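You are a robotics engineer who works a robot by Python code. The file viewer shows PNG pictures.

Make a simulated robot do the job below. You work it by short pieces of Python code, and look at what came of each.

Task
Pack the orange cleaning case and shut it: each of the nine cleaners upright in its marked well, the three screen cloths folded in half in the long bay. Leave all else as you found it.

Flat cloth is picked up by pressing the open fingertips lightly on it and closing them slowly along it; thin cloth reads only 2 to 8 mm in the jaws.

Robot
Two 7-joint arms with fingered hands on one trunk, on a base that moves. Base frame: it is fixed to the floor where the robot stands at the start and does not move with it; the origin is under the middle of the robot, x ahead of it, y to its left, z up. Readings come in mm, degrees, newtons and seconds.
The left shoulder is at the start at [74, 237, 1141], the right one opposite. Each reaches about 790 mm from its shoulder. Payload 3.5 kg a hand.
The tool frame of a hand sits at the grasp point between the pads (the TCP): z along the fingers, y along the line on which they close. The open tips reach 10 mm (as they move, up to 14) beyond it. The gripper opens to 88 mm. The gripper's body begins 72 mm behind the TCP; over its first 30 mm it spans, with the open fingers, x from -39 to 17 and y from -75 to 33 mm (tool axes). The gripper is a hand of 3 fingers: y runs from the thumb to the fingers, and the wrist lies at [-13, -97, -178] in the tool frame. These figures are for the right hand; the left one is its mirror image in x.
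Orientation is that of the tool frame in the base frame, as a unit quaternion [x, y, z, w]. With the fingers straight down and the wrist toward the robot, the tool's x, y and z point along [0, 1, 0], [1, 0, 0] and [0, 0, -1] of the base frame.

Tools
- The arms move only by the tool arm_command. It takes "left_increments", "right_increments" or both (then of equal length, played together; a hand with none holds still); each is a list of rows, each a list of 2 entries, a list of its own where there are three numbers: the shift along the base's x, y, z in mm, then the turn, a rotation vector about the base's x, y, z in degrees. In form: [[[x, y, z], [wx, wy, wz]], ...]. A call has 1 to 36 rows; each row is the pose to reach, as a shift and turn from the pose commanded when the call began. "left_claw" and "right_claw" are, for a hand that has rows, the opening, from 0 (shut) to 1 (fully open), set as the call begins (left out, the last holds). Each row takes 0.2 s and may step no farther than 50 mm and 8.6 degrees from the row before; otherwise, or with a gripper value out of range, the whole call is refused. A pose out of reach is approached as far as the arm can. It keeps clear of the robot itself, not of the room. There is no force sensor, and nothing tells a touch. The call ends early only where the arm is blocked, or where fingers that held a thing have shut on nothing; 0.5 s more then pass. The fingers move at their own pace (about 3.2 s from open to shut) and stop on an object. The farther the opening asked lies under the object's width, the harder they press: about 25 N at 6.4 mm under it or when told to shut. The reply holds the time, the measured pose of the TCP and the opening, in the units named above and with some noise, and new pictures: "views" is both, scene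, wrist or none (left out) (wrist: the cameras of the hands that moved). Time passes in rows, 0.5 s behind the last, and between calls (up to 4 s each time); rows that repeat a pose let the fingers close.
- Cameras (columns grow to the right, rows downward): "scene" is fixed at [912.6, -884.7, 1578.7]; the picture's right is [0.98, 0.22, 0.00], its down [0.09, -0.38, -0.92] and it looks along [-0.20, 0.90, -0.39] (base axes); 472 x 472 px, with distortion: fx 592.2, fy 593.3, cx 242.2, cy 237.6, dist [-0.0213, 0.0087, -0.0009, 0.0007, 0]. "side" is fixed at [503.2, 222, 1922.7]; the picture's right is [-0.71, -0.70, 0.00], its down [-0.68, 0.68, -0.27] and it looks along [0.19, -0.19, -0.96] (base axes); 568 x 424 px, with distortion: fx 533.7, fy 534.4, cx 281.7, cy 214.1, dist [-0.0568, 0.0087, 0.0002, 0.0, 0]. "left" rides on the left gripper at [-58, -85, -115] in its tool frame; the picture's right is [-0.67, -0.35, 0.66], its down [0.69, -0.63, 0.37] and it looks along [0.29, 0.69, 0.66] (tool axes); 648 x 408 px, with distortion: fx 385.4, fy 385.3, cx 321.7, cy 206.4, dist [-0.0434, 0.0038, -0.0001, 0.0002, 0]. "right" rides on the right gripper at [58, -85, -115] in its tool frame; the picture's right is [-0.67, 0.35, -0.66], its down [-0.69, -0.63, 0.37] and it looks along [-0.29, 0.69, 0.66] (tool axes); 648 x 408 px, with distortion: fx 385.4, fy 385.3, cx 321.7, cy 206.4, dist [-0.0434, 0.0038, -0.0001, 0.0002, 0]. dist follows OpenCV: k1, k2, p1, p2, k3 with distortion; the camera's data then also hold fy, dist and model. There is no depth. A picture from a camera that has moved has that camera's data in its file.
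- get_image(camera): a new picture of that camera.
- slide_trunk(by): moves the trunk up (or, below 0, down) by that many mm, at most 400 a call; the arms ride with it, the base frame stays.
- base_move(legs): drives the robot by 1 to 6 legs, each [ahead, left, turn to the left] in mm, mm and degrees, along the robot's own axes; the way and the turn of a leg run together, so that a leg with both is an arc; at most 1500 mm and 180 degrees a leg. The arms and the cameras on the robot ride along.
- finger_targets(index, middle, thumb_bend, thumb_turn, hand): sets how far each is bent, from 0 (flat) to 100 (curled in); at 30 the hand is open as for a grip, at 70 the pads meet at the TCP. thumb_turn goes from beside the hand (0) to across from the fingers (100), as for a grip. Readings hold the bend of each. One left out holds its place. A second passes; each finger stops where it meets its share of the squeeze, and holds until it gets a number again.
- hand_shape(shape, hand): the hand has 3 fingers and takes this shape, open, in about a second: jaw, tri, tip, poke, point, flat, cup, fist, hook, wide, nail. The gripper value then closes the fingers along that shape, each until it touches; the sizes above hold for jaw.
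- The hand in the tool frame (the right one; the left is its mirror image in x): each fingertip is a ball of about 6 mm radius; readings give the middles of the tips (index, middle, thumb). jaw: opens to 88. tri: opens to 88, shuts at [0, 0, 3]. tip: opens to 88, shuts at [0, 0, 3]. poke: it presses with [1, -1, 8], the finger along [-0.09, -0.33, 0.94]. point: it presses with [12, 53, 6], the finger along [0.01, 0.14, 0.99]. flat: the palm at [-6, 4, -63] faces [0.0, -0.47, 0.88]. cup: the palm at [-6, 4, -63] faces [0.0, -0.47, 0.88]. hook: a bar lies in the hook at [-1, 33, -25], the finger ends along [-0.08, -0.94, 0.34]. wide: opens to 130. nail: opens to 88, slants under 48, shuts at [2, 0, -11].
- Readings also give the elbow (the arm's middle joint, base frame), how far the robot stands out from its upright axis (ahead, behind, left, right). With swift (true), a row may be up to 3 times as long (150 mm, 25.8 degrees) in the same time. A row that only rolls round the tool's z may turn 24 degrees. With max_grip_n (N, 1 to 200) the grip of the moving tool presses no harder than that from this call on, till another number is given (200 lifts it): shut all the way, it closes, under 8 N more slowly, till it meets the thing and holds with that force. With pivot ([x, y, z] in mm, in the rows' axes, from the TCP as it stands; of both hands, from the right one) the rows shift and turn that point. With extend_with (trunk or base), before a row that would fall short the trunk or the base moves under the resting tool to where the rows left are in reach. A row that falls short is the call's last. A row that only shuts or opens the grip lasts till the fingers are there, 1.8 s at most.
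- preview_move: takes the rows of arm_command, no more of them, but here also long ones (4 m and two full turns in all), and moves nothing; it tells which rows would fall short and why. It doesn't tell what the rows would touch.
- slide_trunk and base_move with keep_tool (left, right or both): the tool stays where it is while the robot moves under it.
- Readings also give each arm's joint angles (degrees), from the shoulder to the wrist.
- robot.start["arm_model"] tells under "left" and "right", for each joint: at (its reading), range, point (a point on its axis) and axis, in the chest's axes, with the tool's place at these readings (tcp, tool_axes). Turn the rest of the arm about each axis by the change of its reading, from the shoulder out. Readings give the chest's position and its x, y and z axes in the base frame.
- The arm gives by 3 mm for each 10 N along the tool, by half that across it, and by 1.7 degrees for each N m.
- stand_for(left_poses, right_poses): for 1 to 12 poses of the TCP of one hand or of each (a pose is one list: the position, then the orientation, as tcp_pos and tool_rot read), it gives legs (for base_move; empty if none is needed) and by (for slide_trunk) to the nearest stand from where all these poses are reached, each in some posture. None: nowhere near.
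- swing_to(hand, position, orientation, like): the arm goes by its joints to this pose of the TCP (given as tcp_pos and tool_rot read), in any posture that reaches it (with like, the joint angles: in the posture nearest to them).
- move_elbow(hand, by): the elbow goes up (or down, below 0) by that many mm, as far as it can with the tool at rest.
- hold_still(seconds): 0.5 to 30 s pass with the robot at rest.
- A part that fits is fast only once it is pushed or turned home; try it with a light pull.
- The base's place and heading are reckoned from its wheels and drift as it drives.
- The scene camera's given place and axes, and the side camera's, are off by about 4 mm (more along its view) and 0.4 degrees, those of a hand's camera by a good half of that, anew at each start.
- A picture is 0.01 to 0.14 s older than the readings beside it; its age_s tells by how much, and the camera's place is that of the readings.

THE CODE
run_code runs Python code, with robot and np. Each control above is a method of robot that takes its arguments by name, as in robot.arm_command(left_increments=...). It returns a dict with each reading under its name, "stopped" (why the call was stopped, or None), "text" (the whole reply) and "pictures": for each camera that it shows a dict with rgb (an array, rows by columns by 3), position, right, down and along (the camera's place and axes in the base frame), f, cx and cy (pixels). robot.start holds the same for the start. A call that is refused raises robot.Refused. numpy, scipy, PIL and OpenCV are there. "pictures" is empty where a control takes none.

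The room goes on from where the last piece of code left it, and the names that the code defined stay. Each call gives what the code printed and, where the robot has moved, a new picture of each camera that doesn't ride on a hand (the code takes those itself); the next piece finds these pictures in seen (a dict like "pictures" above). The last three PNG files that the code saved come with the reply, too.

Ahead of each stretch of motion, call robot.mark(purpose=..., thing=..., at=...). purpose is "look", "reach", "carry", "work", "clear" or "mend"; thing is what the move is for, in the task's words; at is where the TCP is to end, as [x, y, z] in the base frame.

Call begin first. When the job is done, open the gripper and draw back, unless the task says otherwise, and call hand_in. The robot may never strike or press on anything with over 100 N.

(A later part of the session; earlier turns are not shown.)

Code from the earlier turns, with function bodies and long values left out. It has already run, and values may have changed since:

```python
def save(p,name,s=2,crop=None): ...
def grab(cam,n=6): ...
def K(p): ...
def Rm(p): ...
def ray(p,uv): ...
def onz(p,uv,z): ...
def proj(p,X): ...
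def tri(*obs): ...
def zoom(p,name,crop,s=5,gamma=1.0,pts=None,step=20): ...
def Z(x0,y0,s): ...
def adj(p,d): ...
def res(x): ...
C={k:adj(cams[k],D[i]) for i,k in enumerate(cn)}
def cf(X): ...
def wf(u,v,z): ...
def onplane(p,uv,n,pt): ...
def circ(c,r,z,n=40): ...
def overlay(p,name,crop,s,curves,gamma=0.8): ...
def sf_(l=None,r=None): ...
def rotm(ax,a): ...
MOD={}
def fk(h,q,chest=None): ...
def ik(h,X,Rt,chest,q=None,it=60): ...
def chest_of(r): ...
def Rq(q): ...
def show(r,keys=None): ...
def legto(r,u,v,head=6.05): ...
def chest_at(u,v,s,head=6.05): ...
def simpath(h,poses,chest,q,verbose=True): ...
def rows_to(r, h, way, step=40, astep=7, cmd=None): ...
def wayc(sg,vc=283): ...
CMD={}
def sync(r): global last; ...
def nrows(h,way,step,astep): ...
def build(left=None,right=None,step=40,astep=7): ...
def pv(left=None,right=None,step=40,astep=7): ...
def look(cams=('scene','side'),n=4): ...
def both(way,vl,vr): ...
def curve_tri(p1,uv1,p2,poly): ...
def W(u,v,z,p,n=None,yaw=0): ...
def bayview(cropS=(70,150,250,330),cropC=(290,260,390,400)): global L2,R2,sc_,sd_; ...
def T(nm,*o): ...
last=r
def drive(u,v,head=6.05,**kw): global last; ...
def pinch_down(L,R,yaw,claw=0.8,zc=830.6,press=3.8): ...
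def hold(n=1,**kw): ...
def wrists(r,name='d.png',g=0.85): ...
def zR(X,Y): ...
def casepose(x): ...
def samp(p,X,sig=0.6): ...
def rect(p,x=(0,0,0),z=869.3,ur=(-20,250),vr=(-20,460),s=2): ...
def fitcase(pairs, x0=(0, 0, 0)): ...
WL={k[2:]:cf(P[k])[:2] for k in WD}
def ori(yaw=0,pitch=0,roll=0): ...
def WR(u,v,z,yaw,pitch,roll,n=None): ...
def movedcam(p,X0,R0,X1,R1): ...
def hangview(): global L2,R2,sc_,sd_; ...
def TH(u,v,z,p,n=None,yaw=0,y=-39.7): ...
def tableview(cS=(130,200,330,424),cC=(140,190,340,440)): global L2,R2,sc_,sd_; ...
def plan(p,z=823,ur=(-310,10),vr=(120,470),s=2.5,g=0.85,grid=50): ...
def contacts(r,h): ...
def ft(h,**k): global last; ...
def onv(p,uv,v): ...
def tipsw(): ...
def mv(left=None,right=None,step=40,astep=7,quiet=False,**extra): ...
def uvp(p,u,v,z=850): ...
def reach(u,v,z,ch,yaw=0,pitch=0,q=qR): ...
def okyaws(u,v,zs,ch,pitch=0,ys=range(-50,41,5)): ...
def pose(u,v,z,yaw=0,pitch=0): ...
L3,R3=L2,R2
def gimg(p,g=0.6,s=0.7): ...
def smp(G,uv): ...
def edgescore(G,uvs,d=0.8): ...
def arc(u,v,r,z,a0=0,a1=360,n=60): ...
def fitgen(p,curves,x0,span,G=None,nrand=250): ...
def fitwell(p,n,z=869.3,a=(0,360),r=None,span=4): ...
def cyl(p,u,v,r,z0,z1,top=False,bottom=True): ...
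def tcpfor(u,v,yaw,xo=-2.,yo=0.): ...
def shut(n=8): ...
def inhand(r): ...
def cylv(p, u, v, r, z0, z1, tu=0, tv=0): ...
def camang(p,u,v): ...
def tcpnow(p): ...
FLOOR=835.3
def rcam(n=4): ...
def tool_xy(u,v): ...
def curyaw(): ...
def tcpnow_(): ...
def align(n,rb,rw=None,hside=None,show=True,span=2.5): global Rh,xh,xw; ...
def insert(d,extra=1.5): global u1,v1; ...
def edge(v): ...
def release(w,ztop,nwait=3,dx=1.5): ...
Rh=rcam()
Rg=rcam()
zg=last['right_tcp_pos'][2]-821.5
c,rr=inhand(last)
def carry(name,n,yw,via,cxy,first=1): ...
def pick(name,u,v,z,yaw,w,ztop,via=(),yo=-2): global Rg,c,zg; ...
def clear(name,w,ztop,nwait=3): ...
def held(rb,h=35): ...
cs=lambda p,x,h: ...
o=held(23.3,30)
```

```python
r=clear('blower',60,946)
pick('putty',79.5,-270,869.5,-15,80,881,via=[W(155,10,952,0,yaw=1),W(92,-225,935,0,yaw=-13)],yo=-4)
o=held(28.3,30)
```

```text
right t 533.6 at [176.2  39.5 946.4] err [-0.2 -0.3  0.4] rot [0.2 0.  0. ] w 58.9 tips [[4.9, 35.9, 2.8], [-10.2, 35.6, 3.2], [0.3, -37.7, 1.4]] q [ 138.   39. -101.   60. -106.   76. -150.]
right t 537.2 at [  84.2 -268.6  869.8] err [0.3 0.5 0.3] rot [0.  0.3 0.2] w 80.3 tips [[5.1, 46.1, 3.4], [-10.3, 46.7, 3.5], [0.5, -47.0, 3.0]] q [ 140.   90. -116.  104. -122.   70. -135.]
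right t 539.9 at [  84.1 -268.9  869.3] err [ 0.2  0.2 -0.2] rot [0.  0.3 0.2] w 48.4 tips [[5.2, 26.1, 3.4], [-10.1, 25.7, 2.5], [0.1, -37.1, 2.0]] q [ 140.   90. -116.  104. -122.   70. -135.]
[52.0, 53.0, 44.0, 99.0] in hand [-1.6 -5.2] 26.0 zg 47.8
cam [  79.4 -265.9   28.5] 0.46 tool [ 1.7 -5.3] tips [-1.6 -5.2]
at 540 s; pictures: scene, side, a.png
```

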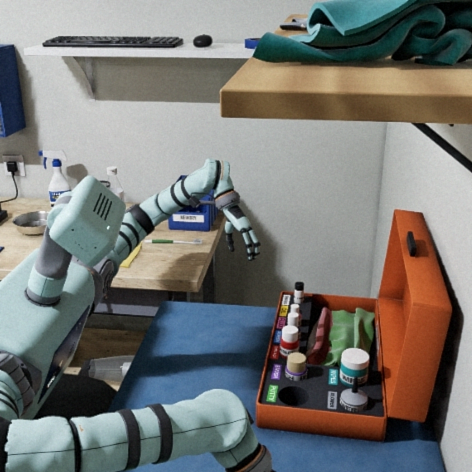

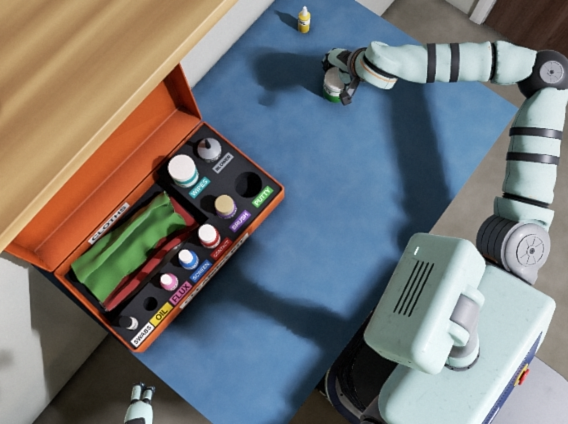

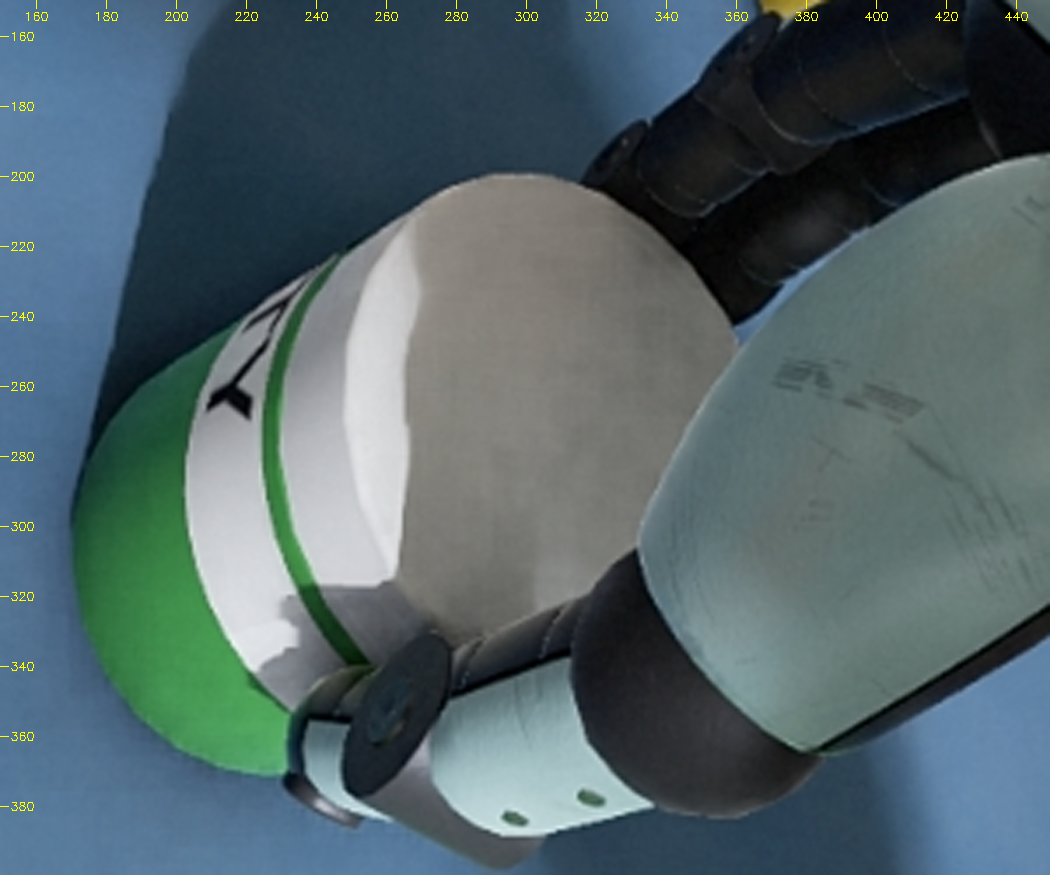

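```python
xo,s=fitgen(Rg,lambda x:cyl(Rg,x[0],x[1],x[2],821.5,850),[242.5,-348,13],[5,5,.7]);print('oil',xo,s)
overlay(Rg,'b.png',(320,80,440,190),7,cyl(Rg,*xo,821.5,850)+[arc(*xo,z,90,250) for z in(865,870,875)])
r=carry('putty','putty',0,lambda u0,v0,tu,tv:[W(82,-225,zg+884,0,yaw=-13),W(72,-50,zg+893,0,yaw=-3),W(tu,tv-20,zg+891,0,yaw=-1)],(o+c)/2)
d=align('putty',28.4,rw=29.5,hside=32)
```

```text
oil [ 244.70948027 -348.6976506    14.53879151] 0.2832132061987513
right t 542.9 at [ 68.6  41.8 924.7] err [-0.5  1.   0.6] rot [-0.2 -0.   0.1] w 48.0 tips [[5.2, 26.1, 3.4], [-10.1, 25.7, 2.5], [0.1, -37.1, 2.0]] q [ 144.   50. -103.   94. -116.   81. -124.]
tcp [ 68.5  42.2 924.2] cmd [ 69.   40.8 924.1] bottom z 876.4
by tips [63.3 40.6] cam bottom [63.4 43.2 28.5] 0.56 | well [64.6 41. ] 0.59 nominal [63.8 40.8] | well-bottom [ 1.2 -2.2]
at 543 s; pictures: scene, side, b.png, a.png
```

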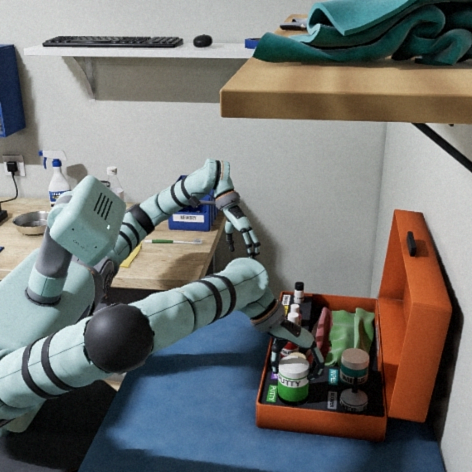

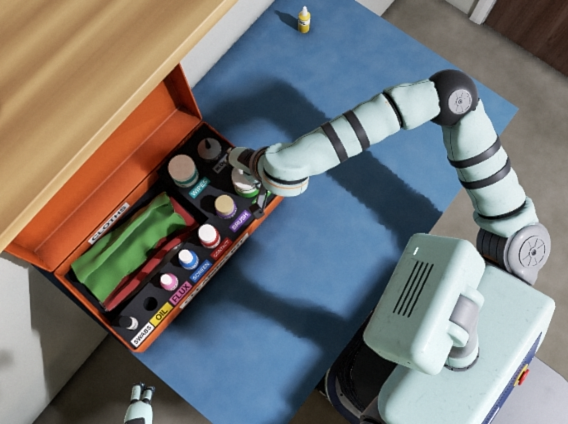

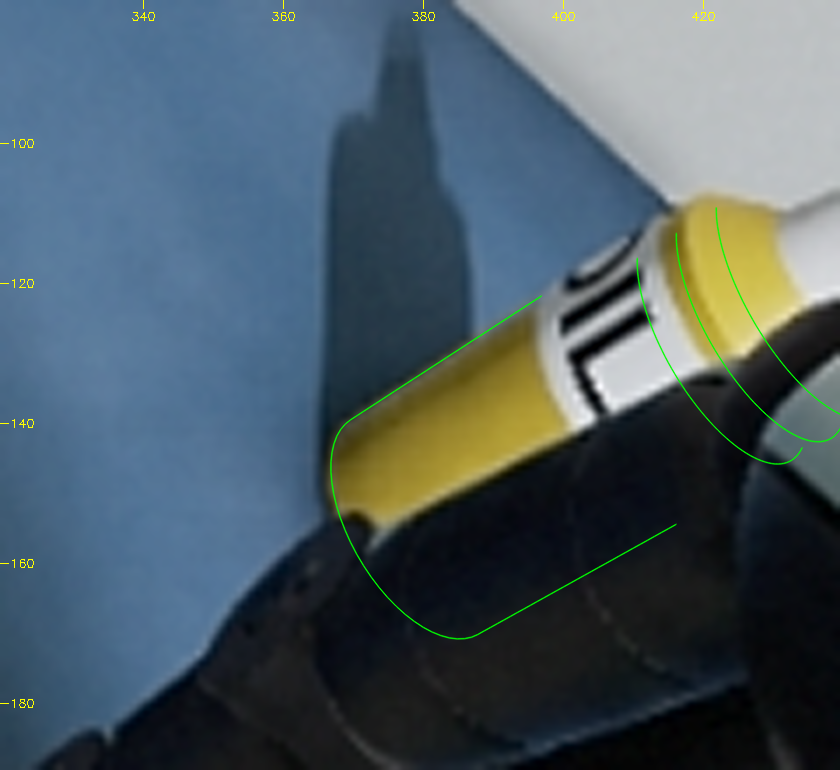

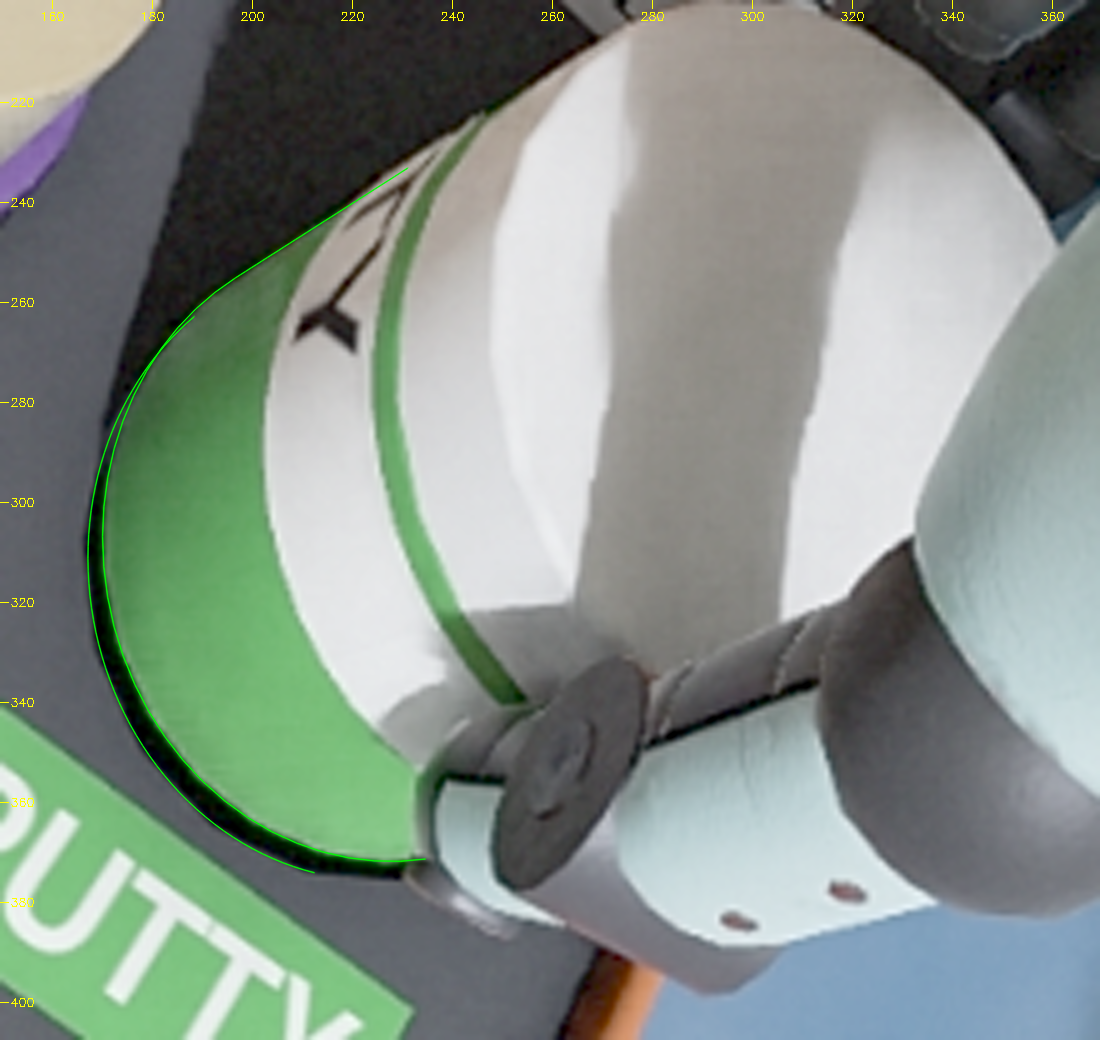

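```python
insert([0.9,-1.8])
```

```text
right t 544.6 at [ 69.6  39.3 883. ] err [-0.3  0.3  1.4] rot [-0.2 -0.   0.1] w 48.0 tips [[5.2, 26.1, 3.4], [-10.1, 25.7, 2.5], [0.1, -37.1, 2.0]] q [ 142.   49. -105.   97. -119.   77. -118.]
settled [ 69.5  39.6 882.6] floor at tcp 883.1
at 545 s; pictures: scene, side, a.png
```

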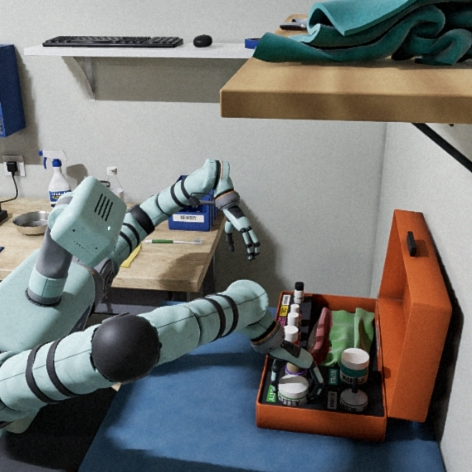

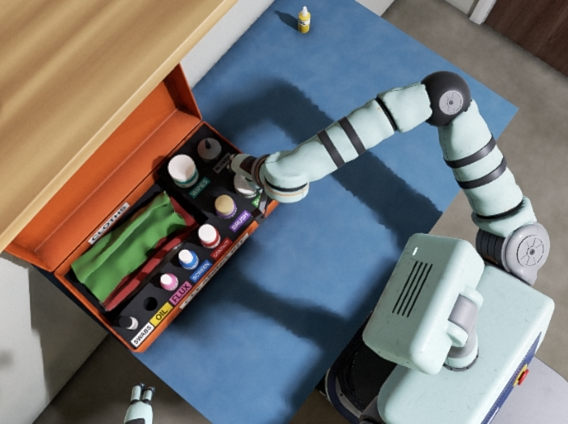

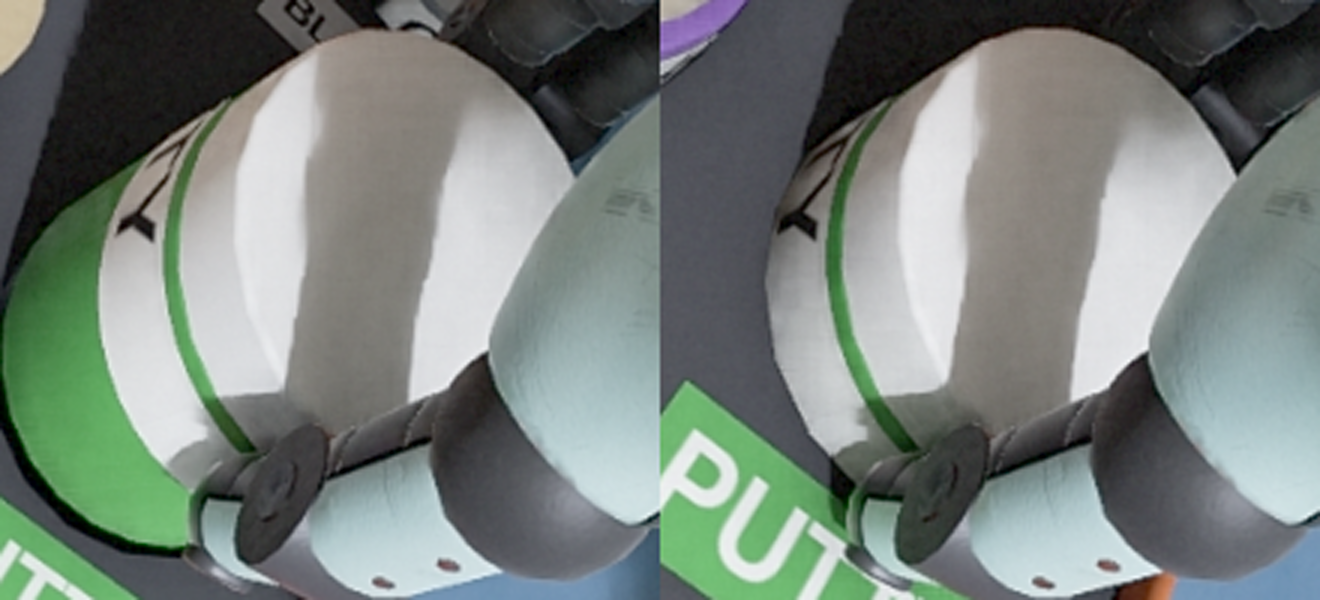

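```python
def pvok(L,R):
    kw,_=build(L,R,300,60);t=robot.preview_move(**kw)['text'];ok='every row is in reach' in t
    if not ok: print(t)
    return ok
tu,tv=tcpfor(243.3,-347.5,-33,-2,-1.5)
via=[W(80,-20,935,0,yaw=-5),W(205,-300,935,0,yaw=-30)]
ok=pvok(None,[W(64,40,920,0),*via,W(tu,tv,926,0,yaw=-33),W(tu,tv,869,0,yaw=-33),W(tu,tv,905,0,yaw=-33),W(190,-270,945,0,yaw=-25)]);print(ok)
if ok:
    r=clear('putty',72,918)
    pick('oil',243.3,-347.5,869,-33,48,896,via=via,yo=-1.5)
    o=held(13.2,32)
```

```text
True
right t 546.1 at [ 64.8  39.5 918. ] err [0.  0.5 0. ] rot [-0.1  0.1  0. ] w 71.0 tips [[5.1, 42.2, 3.3], [-8.5, 40.3, 2.6], [0.2, -42.6, 1.7]] q [ 145.   50. -104.   96. -116.   80. -122.]
right t 549.6 at [ 247.1 -346.9  870. ] err [ 1.4 -0.1  1. ] rot [ 0.1 -0.1 -0.1] w 47.6 tips [[4.7, 29.8, 3.0], [-9.6, 30.4, 3.2], [0.0, -29.7, 1.2]] q [ 123.   56. -117.   33.  -94.   67. -158.]
right t 552.1 at [ 245.  -346.   869.5] err [-0.7  0.6  0.5] rot [ 0.1 -0.1  0.1] w 20.3 tips [[5.6, 14.4, 3.0], [-9.8, 14.5, 3.0], [0.5, -16.3, 2.0]] q [ 124.   57. -118.   35.  -94.   67. -157.]
[62.0, 62.0, 60.0, 100.0] in hand [-2.2 -0.1] 10.4 zg 48.0
cam [ 243.7 -347.2   13.2] 0.49 tool [-1.7 -0.4] tips [-2.2 -0.1]
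at 552 s; pictures: scene, side, a.png
```

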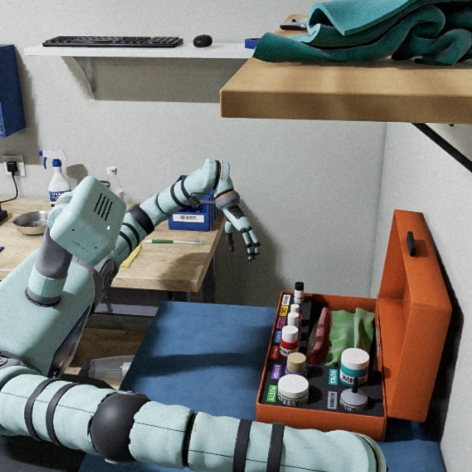

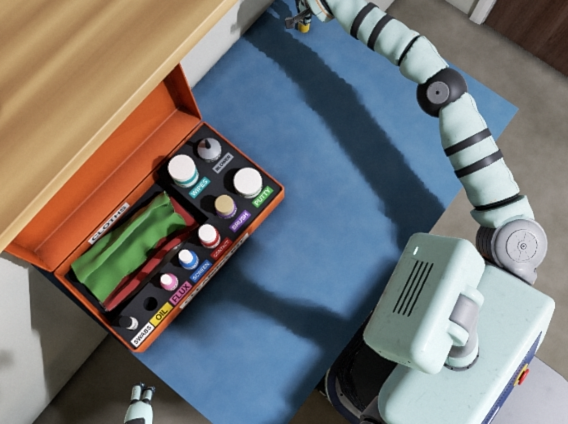

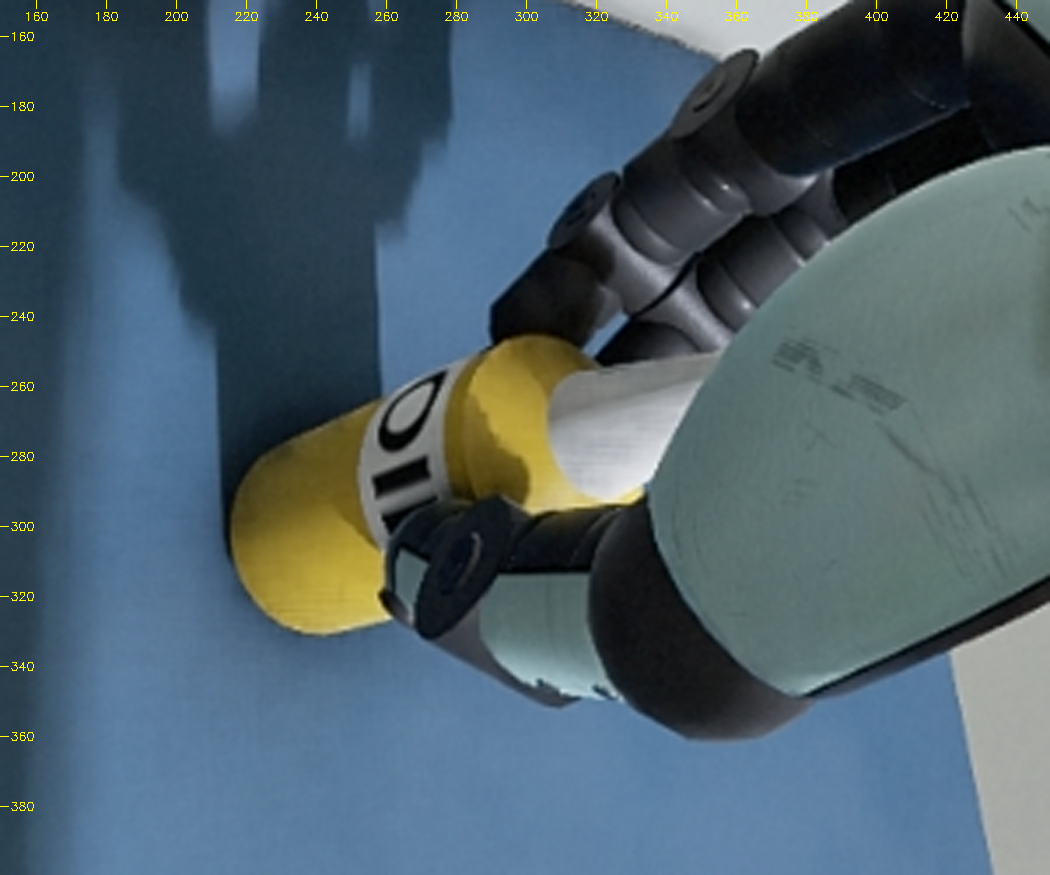

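```python
cxy=(o+c)/2
tu,tv=tcpfor(*WL['oil'],10,*cxy)
robot.mark(purpose="carry",thing="oil",at=[float(x) for x in wf(tu,tv,FLOOR+zg)])
u0,v0,z0=cf(CMD['right'][0])
ways=[W(u0,v0,z0+6,0,n=1,yaw=-33),W(u0-3,v0+2,z0+35,0,n=1,yaw=-33),W(185,-260,950,0,yaw=-25),W(115,-30,988,0,yaw=-7),W(85,190,988,0,yaw=8)]
if pvok(None,ways):
    r=mv(None,ways)
    r=drive(-573,168)
    print(pvok(None,[W(tu+8,tv-6,975,0,yaw=10),W(tu,tv,940,0,yaw=10),W(tu,tv,880,0,yaw=10)]))
    Rh=rcam();zoom(Rh,'a.png',(0,0,648,408),1.6,0.7)
```

```text
right t 556.3 at [ 83.4 191.2 987.7] err [-1.6  1.1 -0.3] rot [-0.   0.2 -0.1] w 19.9 tips [[5.2, 13.9, 2.7], [-9.8, 14.5, 3.0], [-0.1, -18.1, 2.1]] q [ 150.   21. -104.   54.  -98.   82. -145.]
stopped None base [-577.   171.1    0. ] 6.3 L [-128.   596.   954.3] R [ 71.7 311.7 987.5]
True
at 558 s; pictures: scene, side, a.png
```

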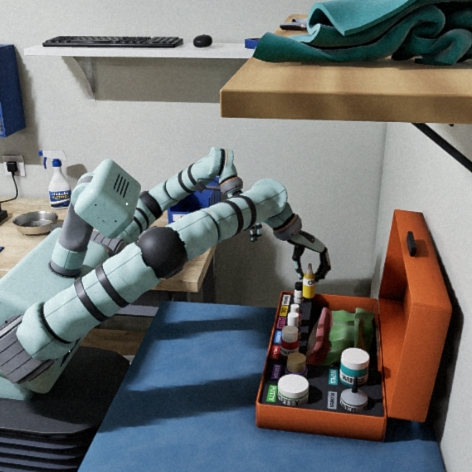

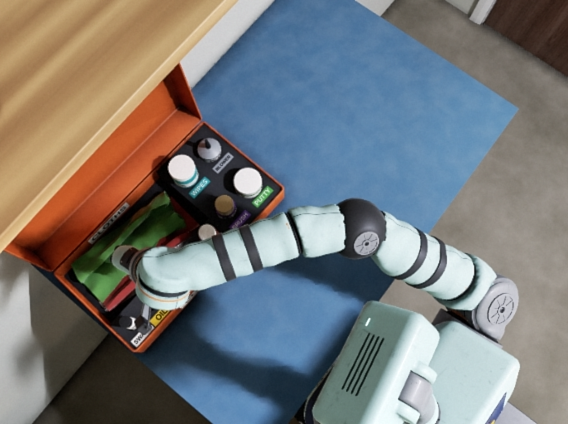

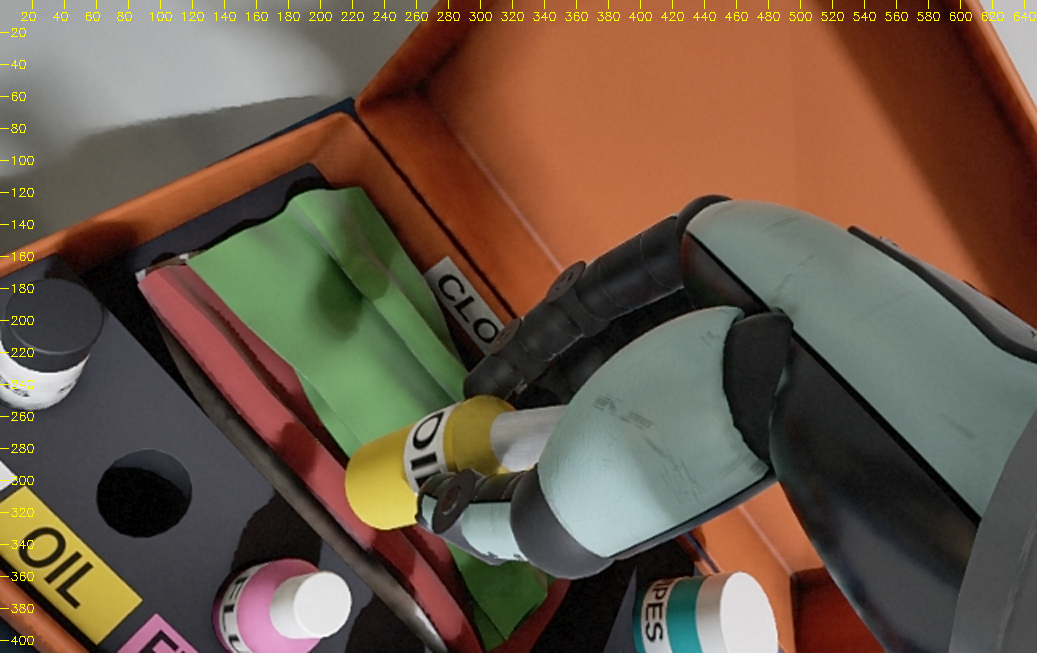

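```python
wo=fitwell(Rh,'oil')
tu,tv=tcpfor(*(wo[:2]+WL['oil'])/2,10,*cxy)
r=mv(None,[W(tu+5,tv-4,975,0,yaw=10),W(tu,tv,950,0,n=1,yaw=10),W(tu,tv,869.3+7+zg,0,n=2,yaw=10)])
d=align('oil',13.2,rw=14.3,hside=34)
```

```text
oil well [ 42.8 351.5  14.3] d 28.5 off [-0.8  1. ] s 0.493
right t 560.0 at [ 44.2 350.1 925.1] err [ 1.2 -2.8  0.8] rot [ 0.3  0.  -0.1] w 19.9 tips [[5.2, 13.9, 2.7], [-9.8, 14.5, 3.0], [-0.1, -18.1, 2.1]] q [ 147.   17. -104.   61. -102.   76. -132.]
tcp [ 44.2 349.3 925.1] cmd [ 43.1 353.  924.3] bottom z 877.1
by tips [ 43.5 346.2] cam bottom [ 43.4 348.4  12.9] 0.64 | well [ 43.6 350.8] 0.61 nominal [ 43.6 350.5] | well-bottom [0.2 2.3]
at 560 s; pictures: scene, side, a.png
```

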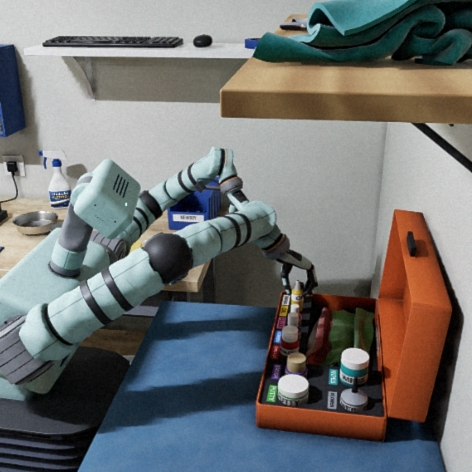

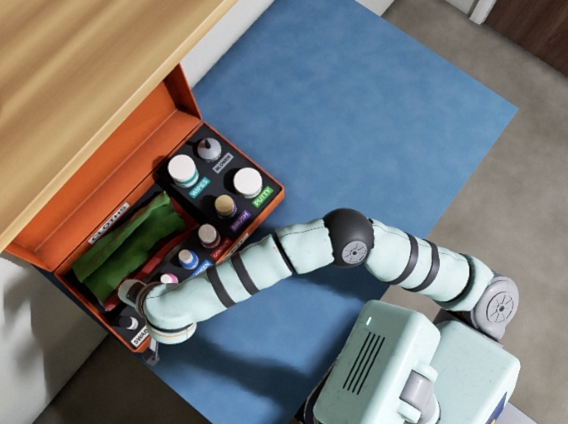

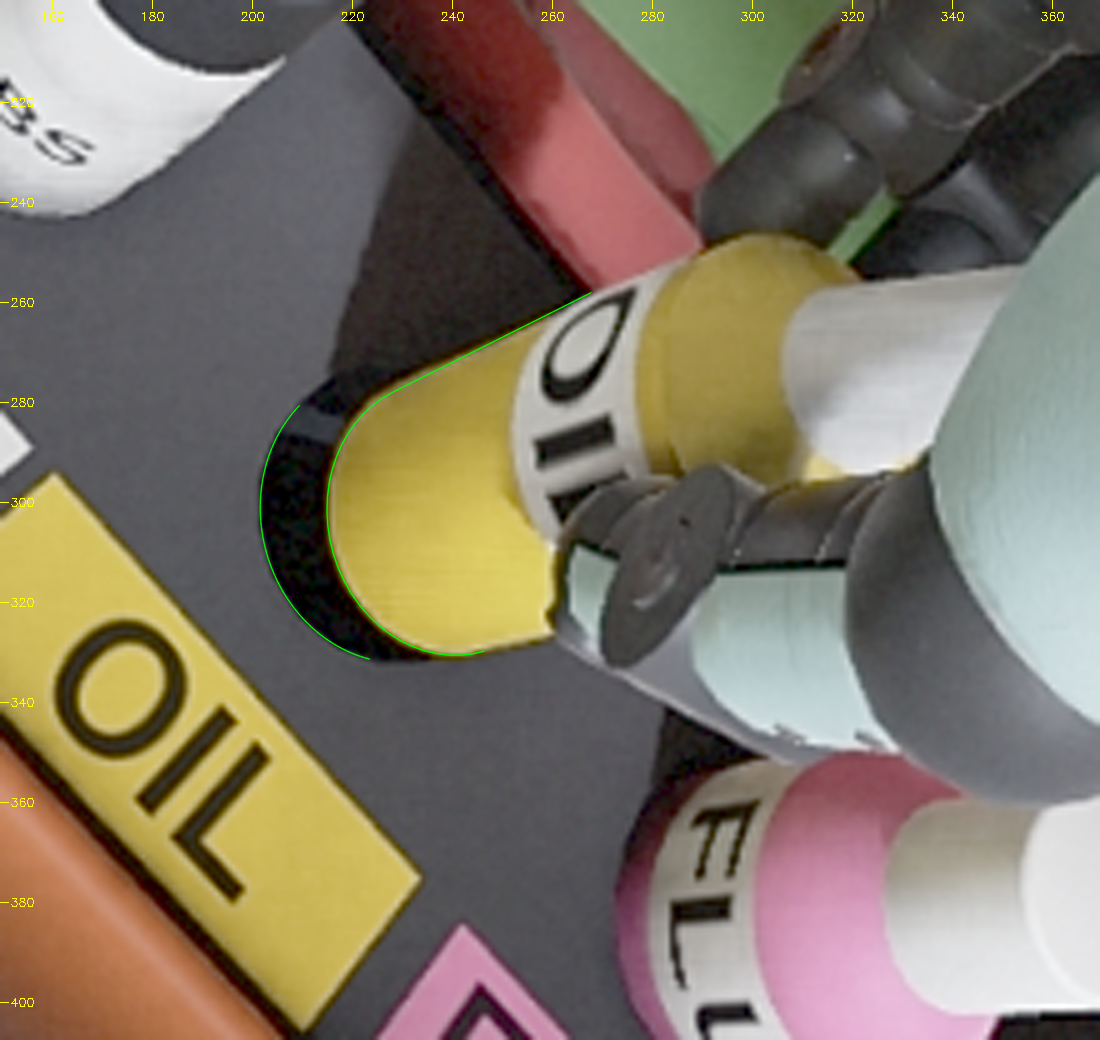

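```python
u1,v1,z1=cf(CMD['right'][0]);u1+=0.2;v1+=2.2
r=mv(None,[W(u1,v1,z1-4,0,n=1,yaw=10)])
d=align('oil',13.2,rw=14.3,hside=34,show=False)
if np.linalg.norm(d)<1.6:
    insert(d*0.7,extra=2.0)
```

```text
right t 560.4 at [ 44.5 352.3 920.9] err [ 1.4 -2.9  0.6] rot [ 0.3  0.  -0.1] w 19.9 tips [[5.2, 13.9, 2.7], [-9.8, 14.5, 3.0], [-0.1, -18.1, 2.1]] q [ 147.   17. -104.   61. -102.   76. -132.]
tcp [ 44.6 351.7 921. ] cmd [ 43.3 355.2 920.3] bottom z 873.0
by tips [ 43.9 348.6] cam bottom [ 43.9 350.6  13. ] 0.64 | well [ 43.8 351. ] 0.61 nominal [ 43.6 350.5] | well-bottom [-0.1  0.3]
right t 562.1 at [ 43.9 352.2 883.3] err [ 0.9 -3.2  2. ] rot [ 0.3 -0.1 -0.1] w 19.9 tips [[5.2, 13.9, 2.7], [-9.8, 14.5, 3.0], [-0.1, -18.1, 2.1]] q [ 144.   16. -105.   64. -105.   72. -126.]
settled [ 43.7 351.4 883.2] floor at tcp 883.3
at 562 s; pictures: scene, side, a.png
```

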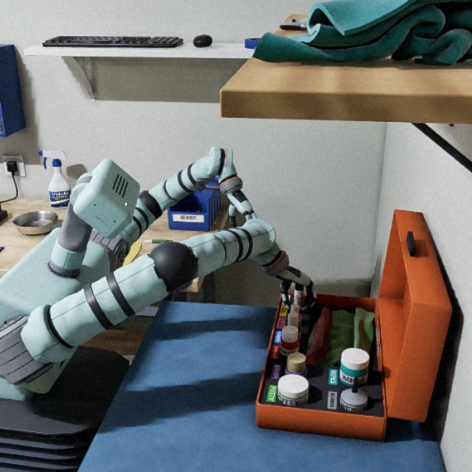

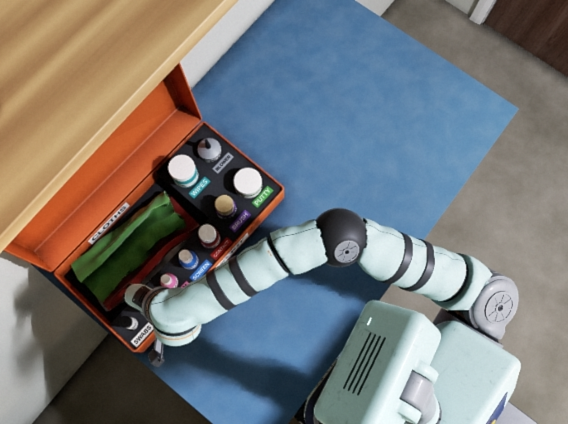

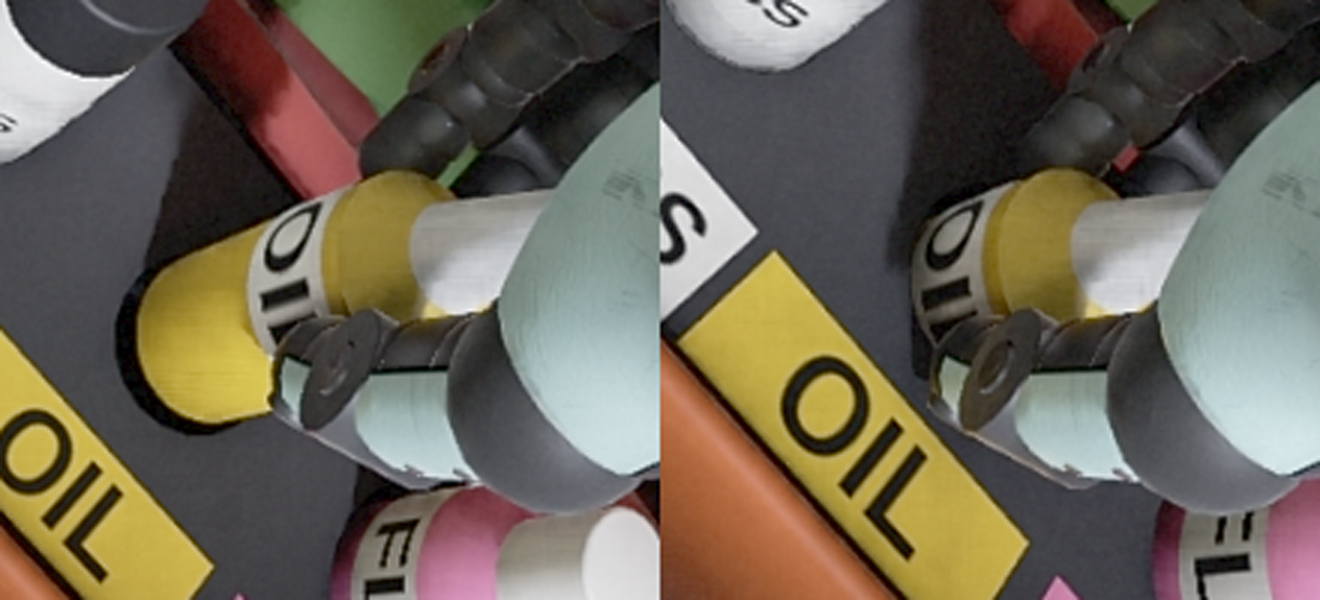

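```python
CMD['right']=(CMD['right'][0]+wf(1.0,-3.2,0.6)-wf(0,0,0),CMD['right'][1])
r=clear('oil',42,948)
sc_,sd_,Lh=look(('scene','side','left'),6);Rh=rcam()
zoom(sc_,'a.png',(370,195,460,300),9,0.8);zoom(Lh,'b.png',(0,0,648,408),1.6,0.7);zoom(sc_,'c.png',(240,270,470,450),4.5,0.7)
print(last['text'])
```

```text
right t 564.8 at [ 43.4 352.2 948.7] err [0.4 0.2 0.7] rot [ 0.4  0.1 -0.1] w 40.2 tips [[4.3, 25.8, 2.7], [-9.7, 27.4, 3.0], [-0.6, -28.6, 3.9]] q [ 149.   17. -103.   58. -100.   78. -136.]
clock: 564.8
left_tcp_pos: [581.2, 560.5, 955.2]
left_tool_rot: [0.872, 0.489, 0.0, 0.001]
left_gripper_width: 54.6
left_shape: fingers
left_bend: [37.0, 37.0, 50.0, 100.0]
left_fingertips: [[-5.3, 41.5, 2.8], [9.6, 42.5, 3.3], [1.5, -27.0, 2.5]]
left_joint angles: [10.0, 92.2, 48.5, 106.3, 144.0, -105.1, 21.4]
left_elbow: [267.0, 663.9, 975.0]
right_tcp_pos: [766.2, 329.0, 948.7]
right_tool_rot: [0.621, 0.784, 0.002, -0.003]
right_gripper_width: 40.2
right_shape: jaw
right_bend: [51.0, 51.0, 51.0, 100.0]
right_fingertips: [[4.3, 25.8, 2.7], [-9.7, 27.4, 3.0], [-0.6, -28.6, 3.9]]
right_joint angles: [149.1, 16.6, -103.2, 57.9, -100.2, 78.3, -136.3]
right_elbow: [555.0, 27.0, 1135.0]
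right joints allow a turn about the tool's z of: [10.0, -30.0]
trunk travel left (down, up): [-65.0, 390.0]
robot x, y, heading: [157.4, 112.2, 6.3]
stands out: [680.0, 250.0, 600.0, 300.0]
chest position: [248.7, 121.6, 966.1]
chest axes: [[0.9153, 0.0984, -0.3906], [-0.1078, 0.9942, -0.0023], [0.3881, 0.0442, 0.9206]]
at 565 s; pictures: scene, side, a.png, b.png, c.png
```

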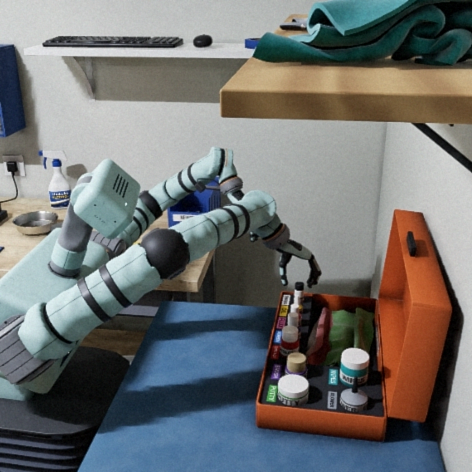

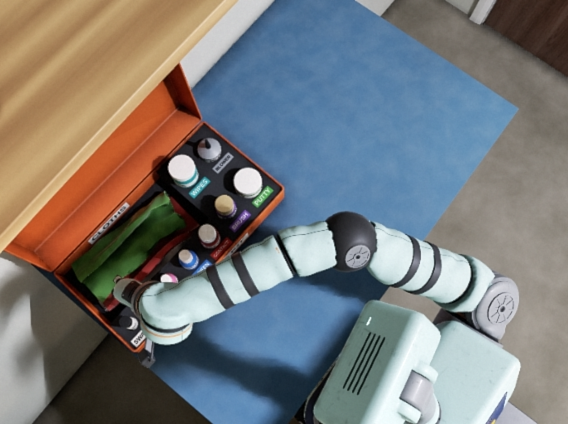

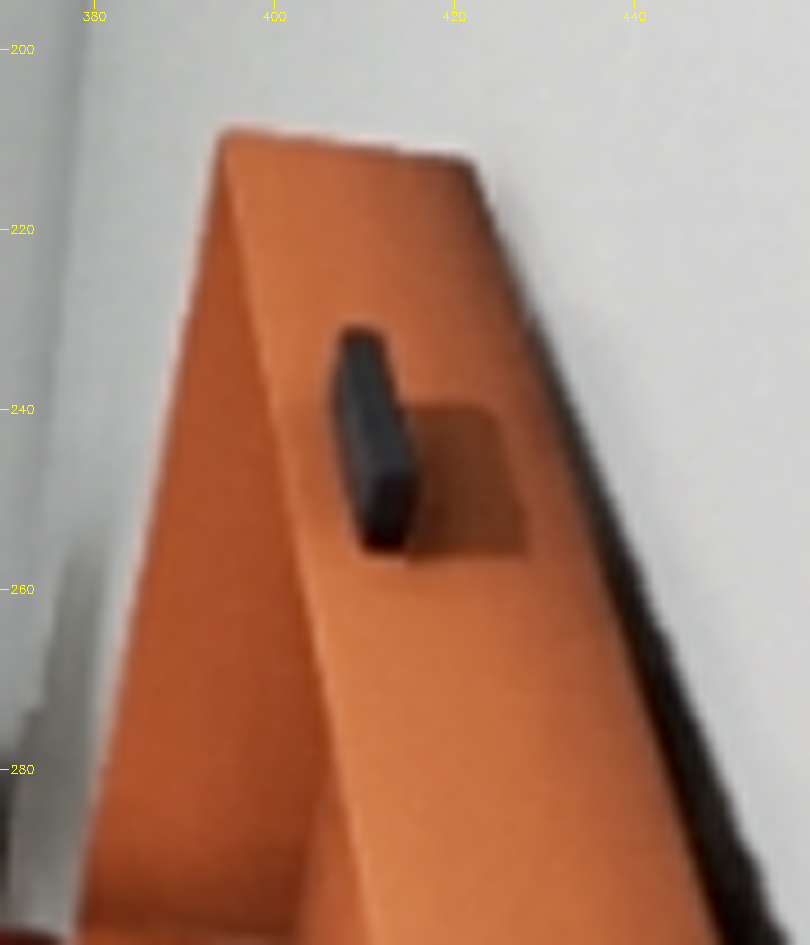

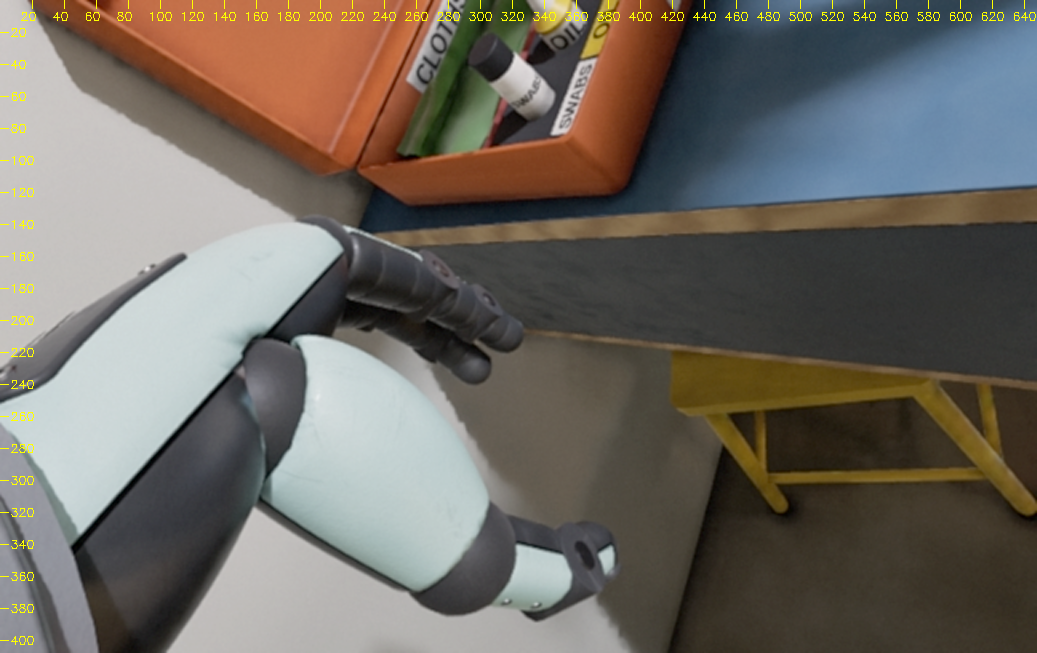

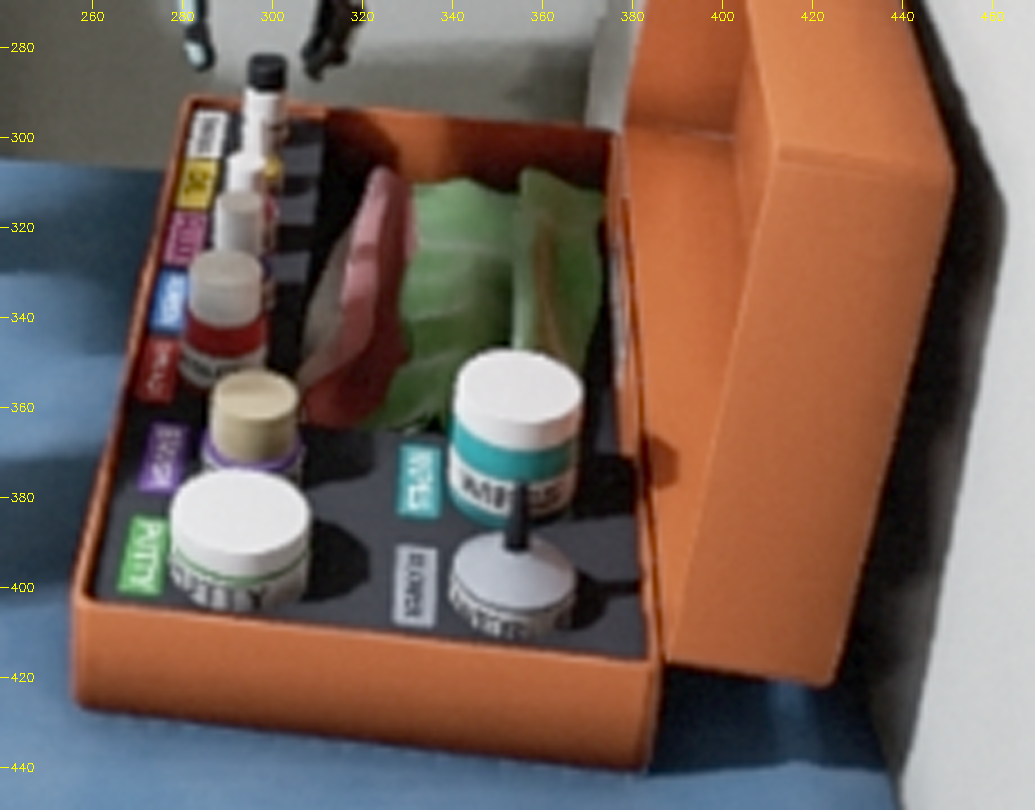

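```python
for nm,uv,v_ in [('case front top',(256.5,402.5),0),('case back top',(386,416),0),('lid hinge corner',(387.3,416.5),0),('lid rim front',(412.5,302),0),('lid top front',(451,305.5),0),('lid top back',(424.5,421.5),0),('far rim front',(394,208.8),436),('far top front',(422,212.5),436)]:
    print(nm,onv(sc_,uv,v_))
zoom(L3,'a.png',(0,0,130,130),7,0.7)
for nm,p in [('L0',C['L']),('R0',C['R'])]:
    print(nm,proj(p,wf(274,218,1118)))
```

```text
case front top [2.000e-01 0.000e+00 8.767e+02]
case back top [232.2   0.  877.4]
lid hinge corner [234.5   0.  876.6]
lid rim front [ 251.8    0.  1109.9]
lid top front [ 311.9    0.  1108.9]
lid top back [298.7   0.  874.2]
far rim front [ 251.2  436.  1108.8]
far top front [ 313.6  436.  1103.7]
L0 [[273.96586813 -79.92151023]]
R0 [[ 313.66049028 -138.3910498 ]]
at 565 s; pictures: a.png
```

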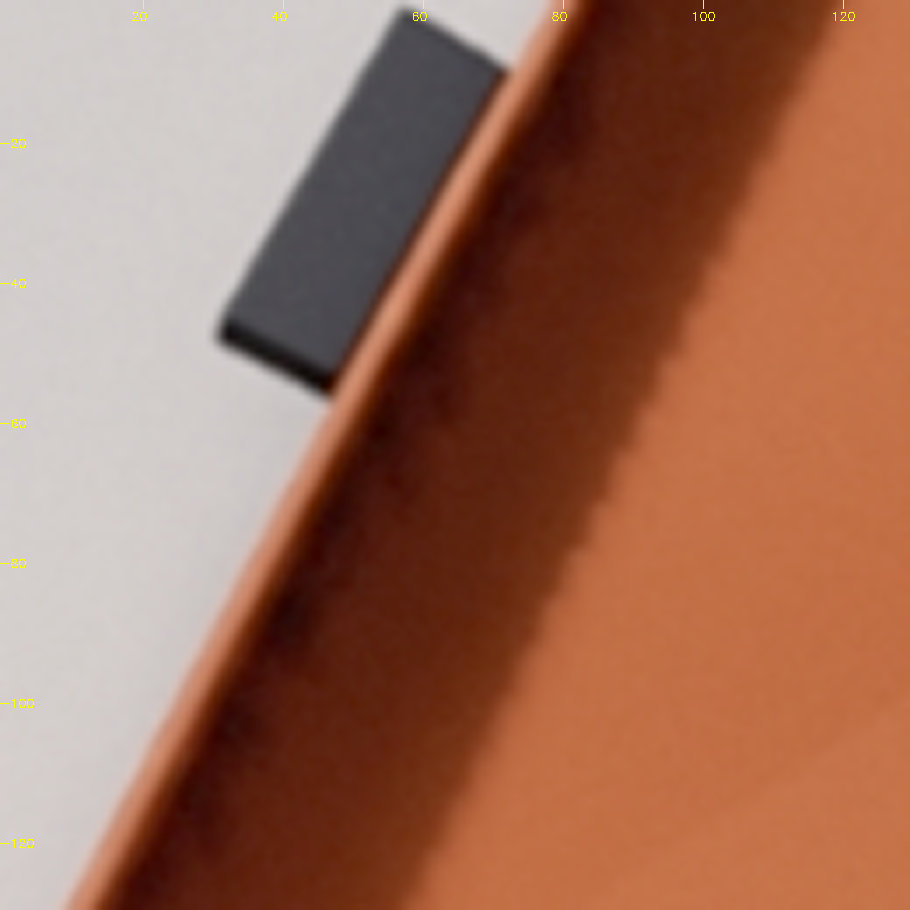

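```python
T('tab left outer',(L3,(31,45.5)),(sc_,(407.5,231)))
T('tab right outer',(L3,(57,0.7)),(sc_,(410.8,247.5)))
for nm,uv in [('base front',(409.8,256)),('base back',(414.6,256)),('top front',(410.8,247.5)),('top back',(416.2,248))]: print(nm,onv(sc_,uv,183))
HG=np.array([233.3,877.])
def lid(a,b,phi):
    f=np.radians(phi);return HG+a*np.array([-np.cos(f),np.sin(f)])+b*np.array([np.sin(f),np.cos(f)])
def unlid(u,z,phi):
    f=np.radians(phi);d=np.array([u,z])-HG;return np.array([d@[-np.cos(f),np.sin(f)],d@[np.sin(f),np.cos(f)]])
for nm,uv in [('base front',(409.8,256)),('base back',(414.6,256)),('top front',(410.8,247.5)),('top back',(416.2,248))]: x=onv(sc_,uv,183);print(nm,unlid(x[0],x[2],94.3).round(1))
chn=(np.array(last['chest position']),np.array(last['chest axes']).T)
qL=np.array(last['left_joint angles']);_,_,pts,_=fk('left',qL,chn);print([cf(p).tolist() for p in pts])
print('upper',np.linalg.norm(pts[3]-pts[1]),'fore',np.linalg.norm(pts[5]-pts[3]));print(MOD['left']['rng'].T)
# wall
print('wall foot',[cf(onz(sc_,uv,821.5)).tolist() for uv in[(440,440),(442,465)]])
```

```text
tab left outer [ 264.3  260.1 1128.5] [1.1, 1.1]
tab right outer [ 264.   181.9 1127.8] [1.6, 1.6]
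base front [ 263.9  183.  1108. ]
base back [ 272.6  183.  1108.7]
top front [ 263.8  183.  1125.5]
top back [ 273.7  183.  1125.2]
base front [232.6  13.2]
base back [234.   21.8]
top front [250.1  11.8]
top back [250.5  21.7]
[[-459.6, 348.4, 952.3], [-459.6, 415.8, 951.1], [-458.9, 506.1, 953.0], [-433.6, 716.3, 973.9], [-355.3, 716.7, 1029.3], [-203.3, 658.7, 1135.8], [-176.0, 639.7, 1092.1]]
upper 302.47271747519216 fore 287.27428178201757
[[ -66.  -23. -147.    2. -164. -164. -172.]
 [ 170.  147.  147.  144.  164.  164.  172.]]
wall foot [[334.4, 18.1, 821.5], [329.5, -44.4, 821.5]]
at 565 s; pictures: none, as the robot has not moved
```

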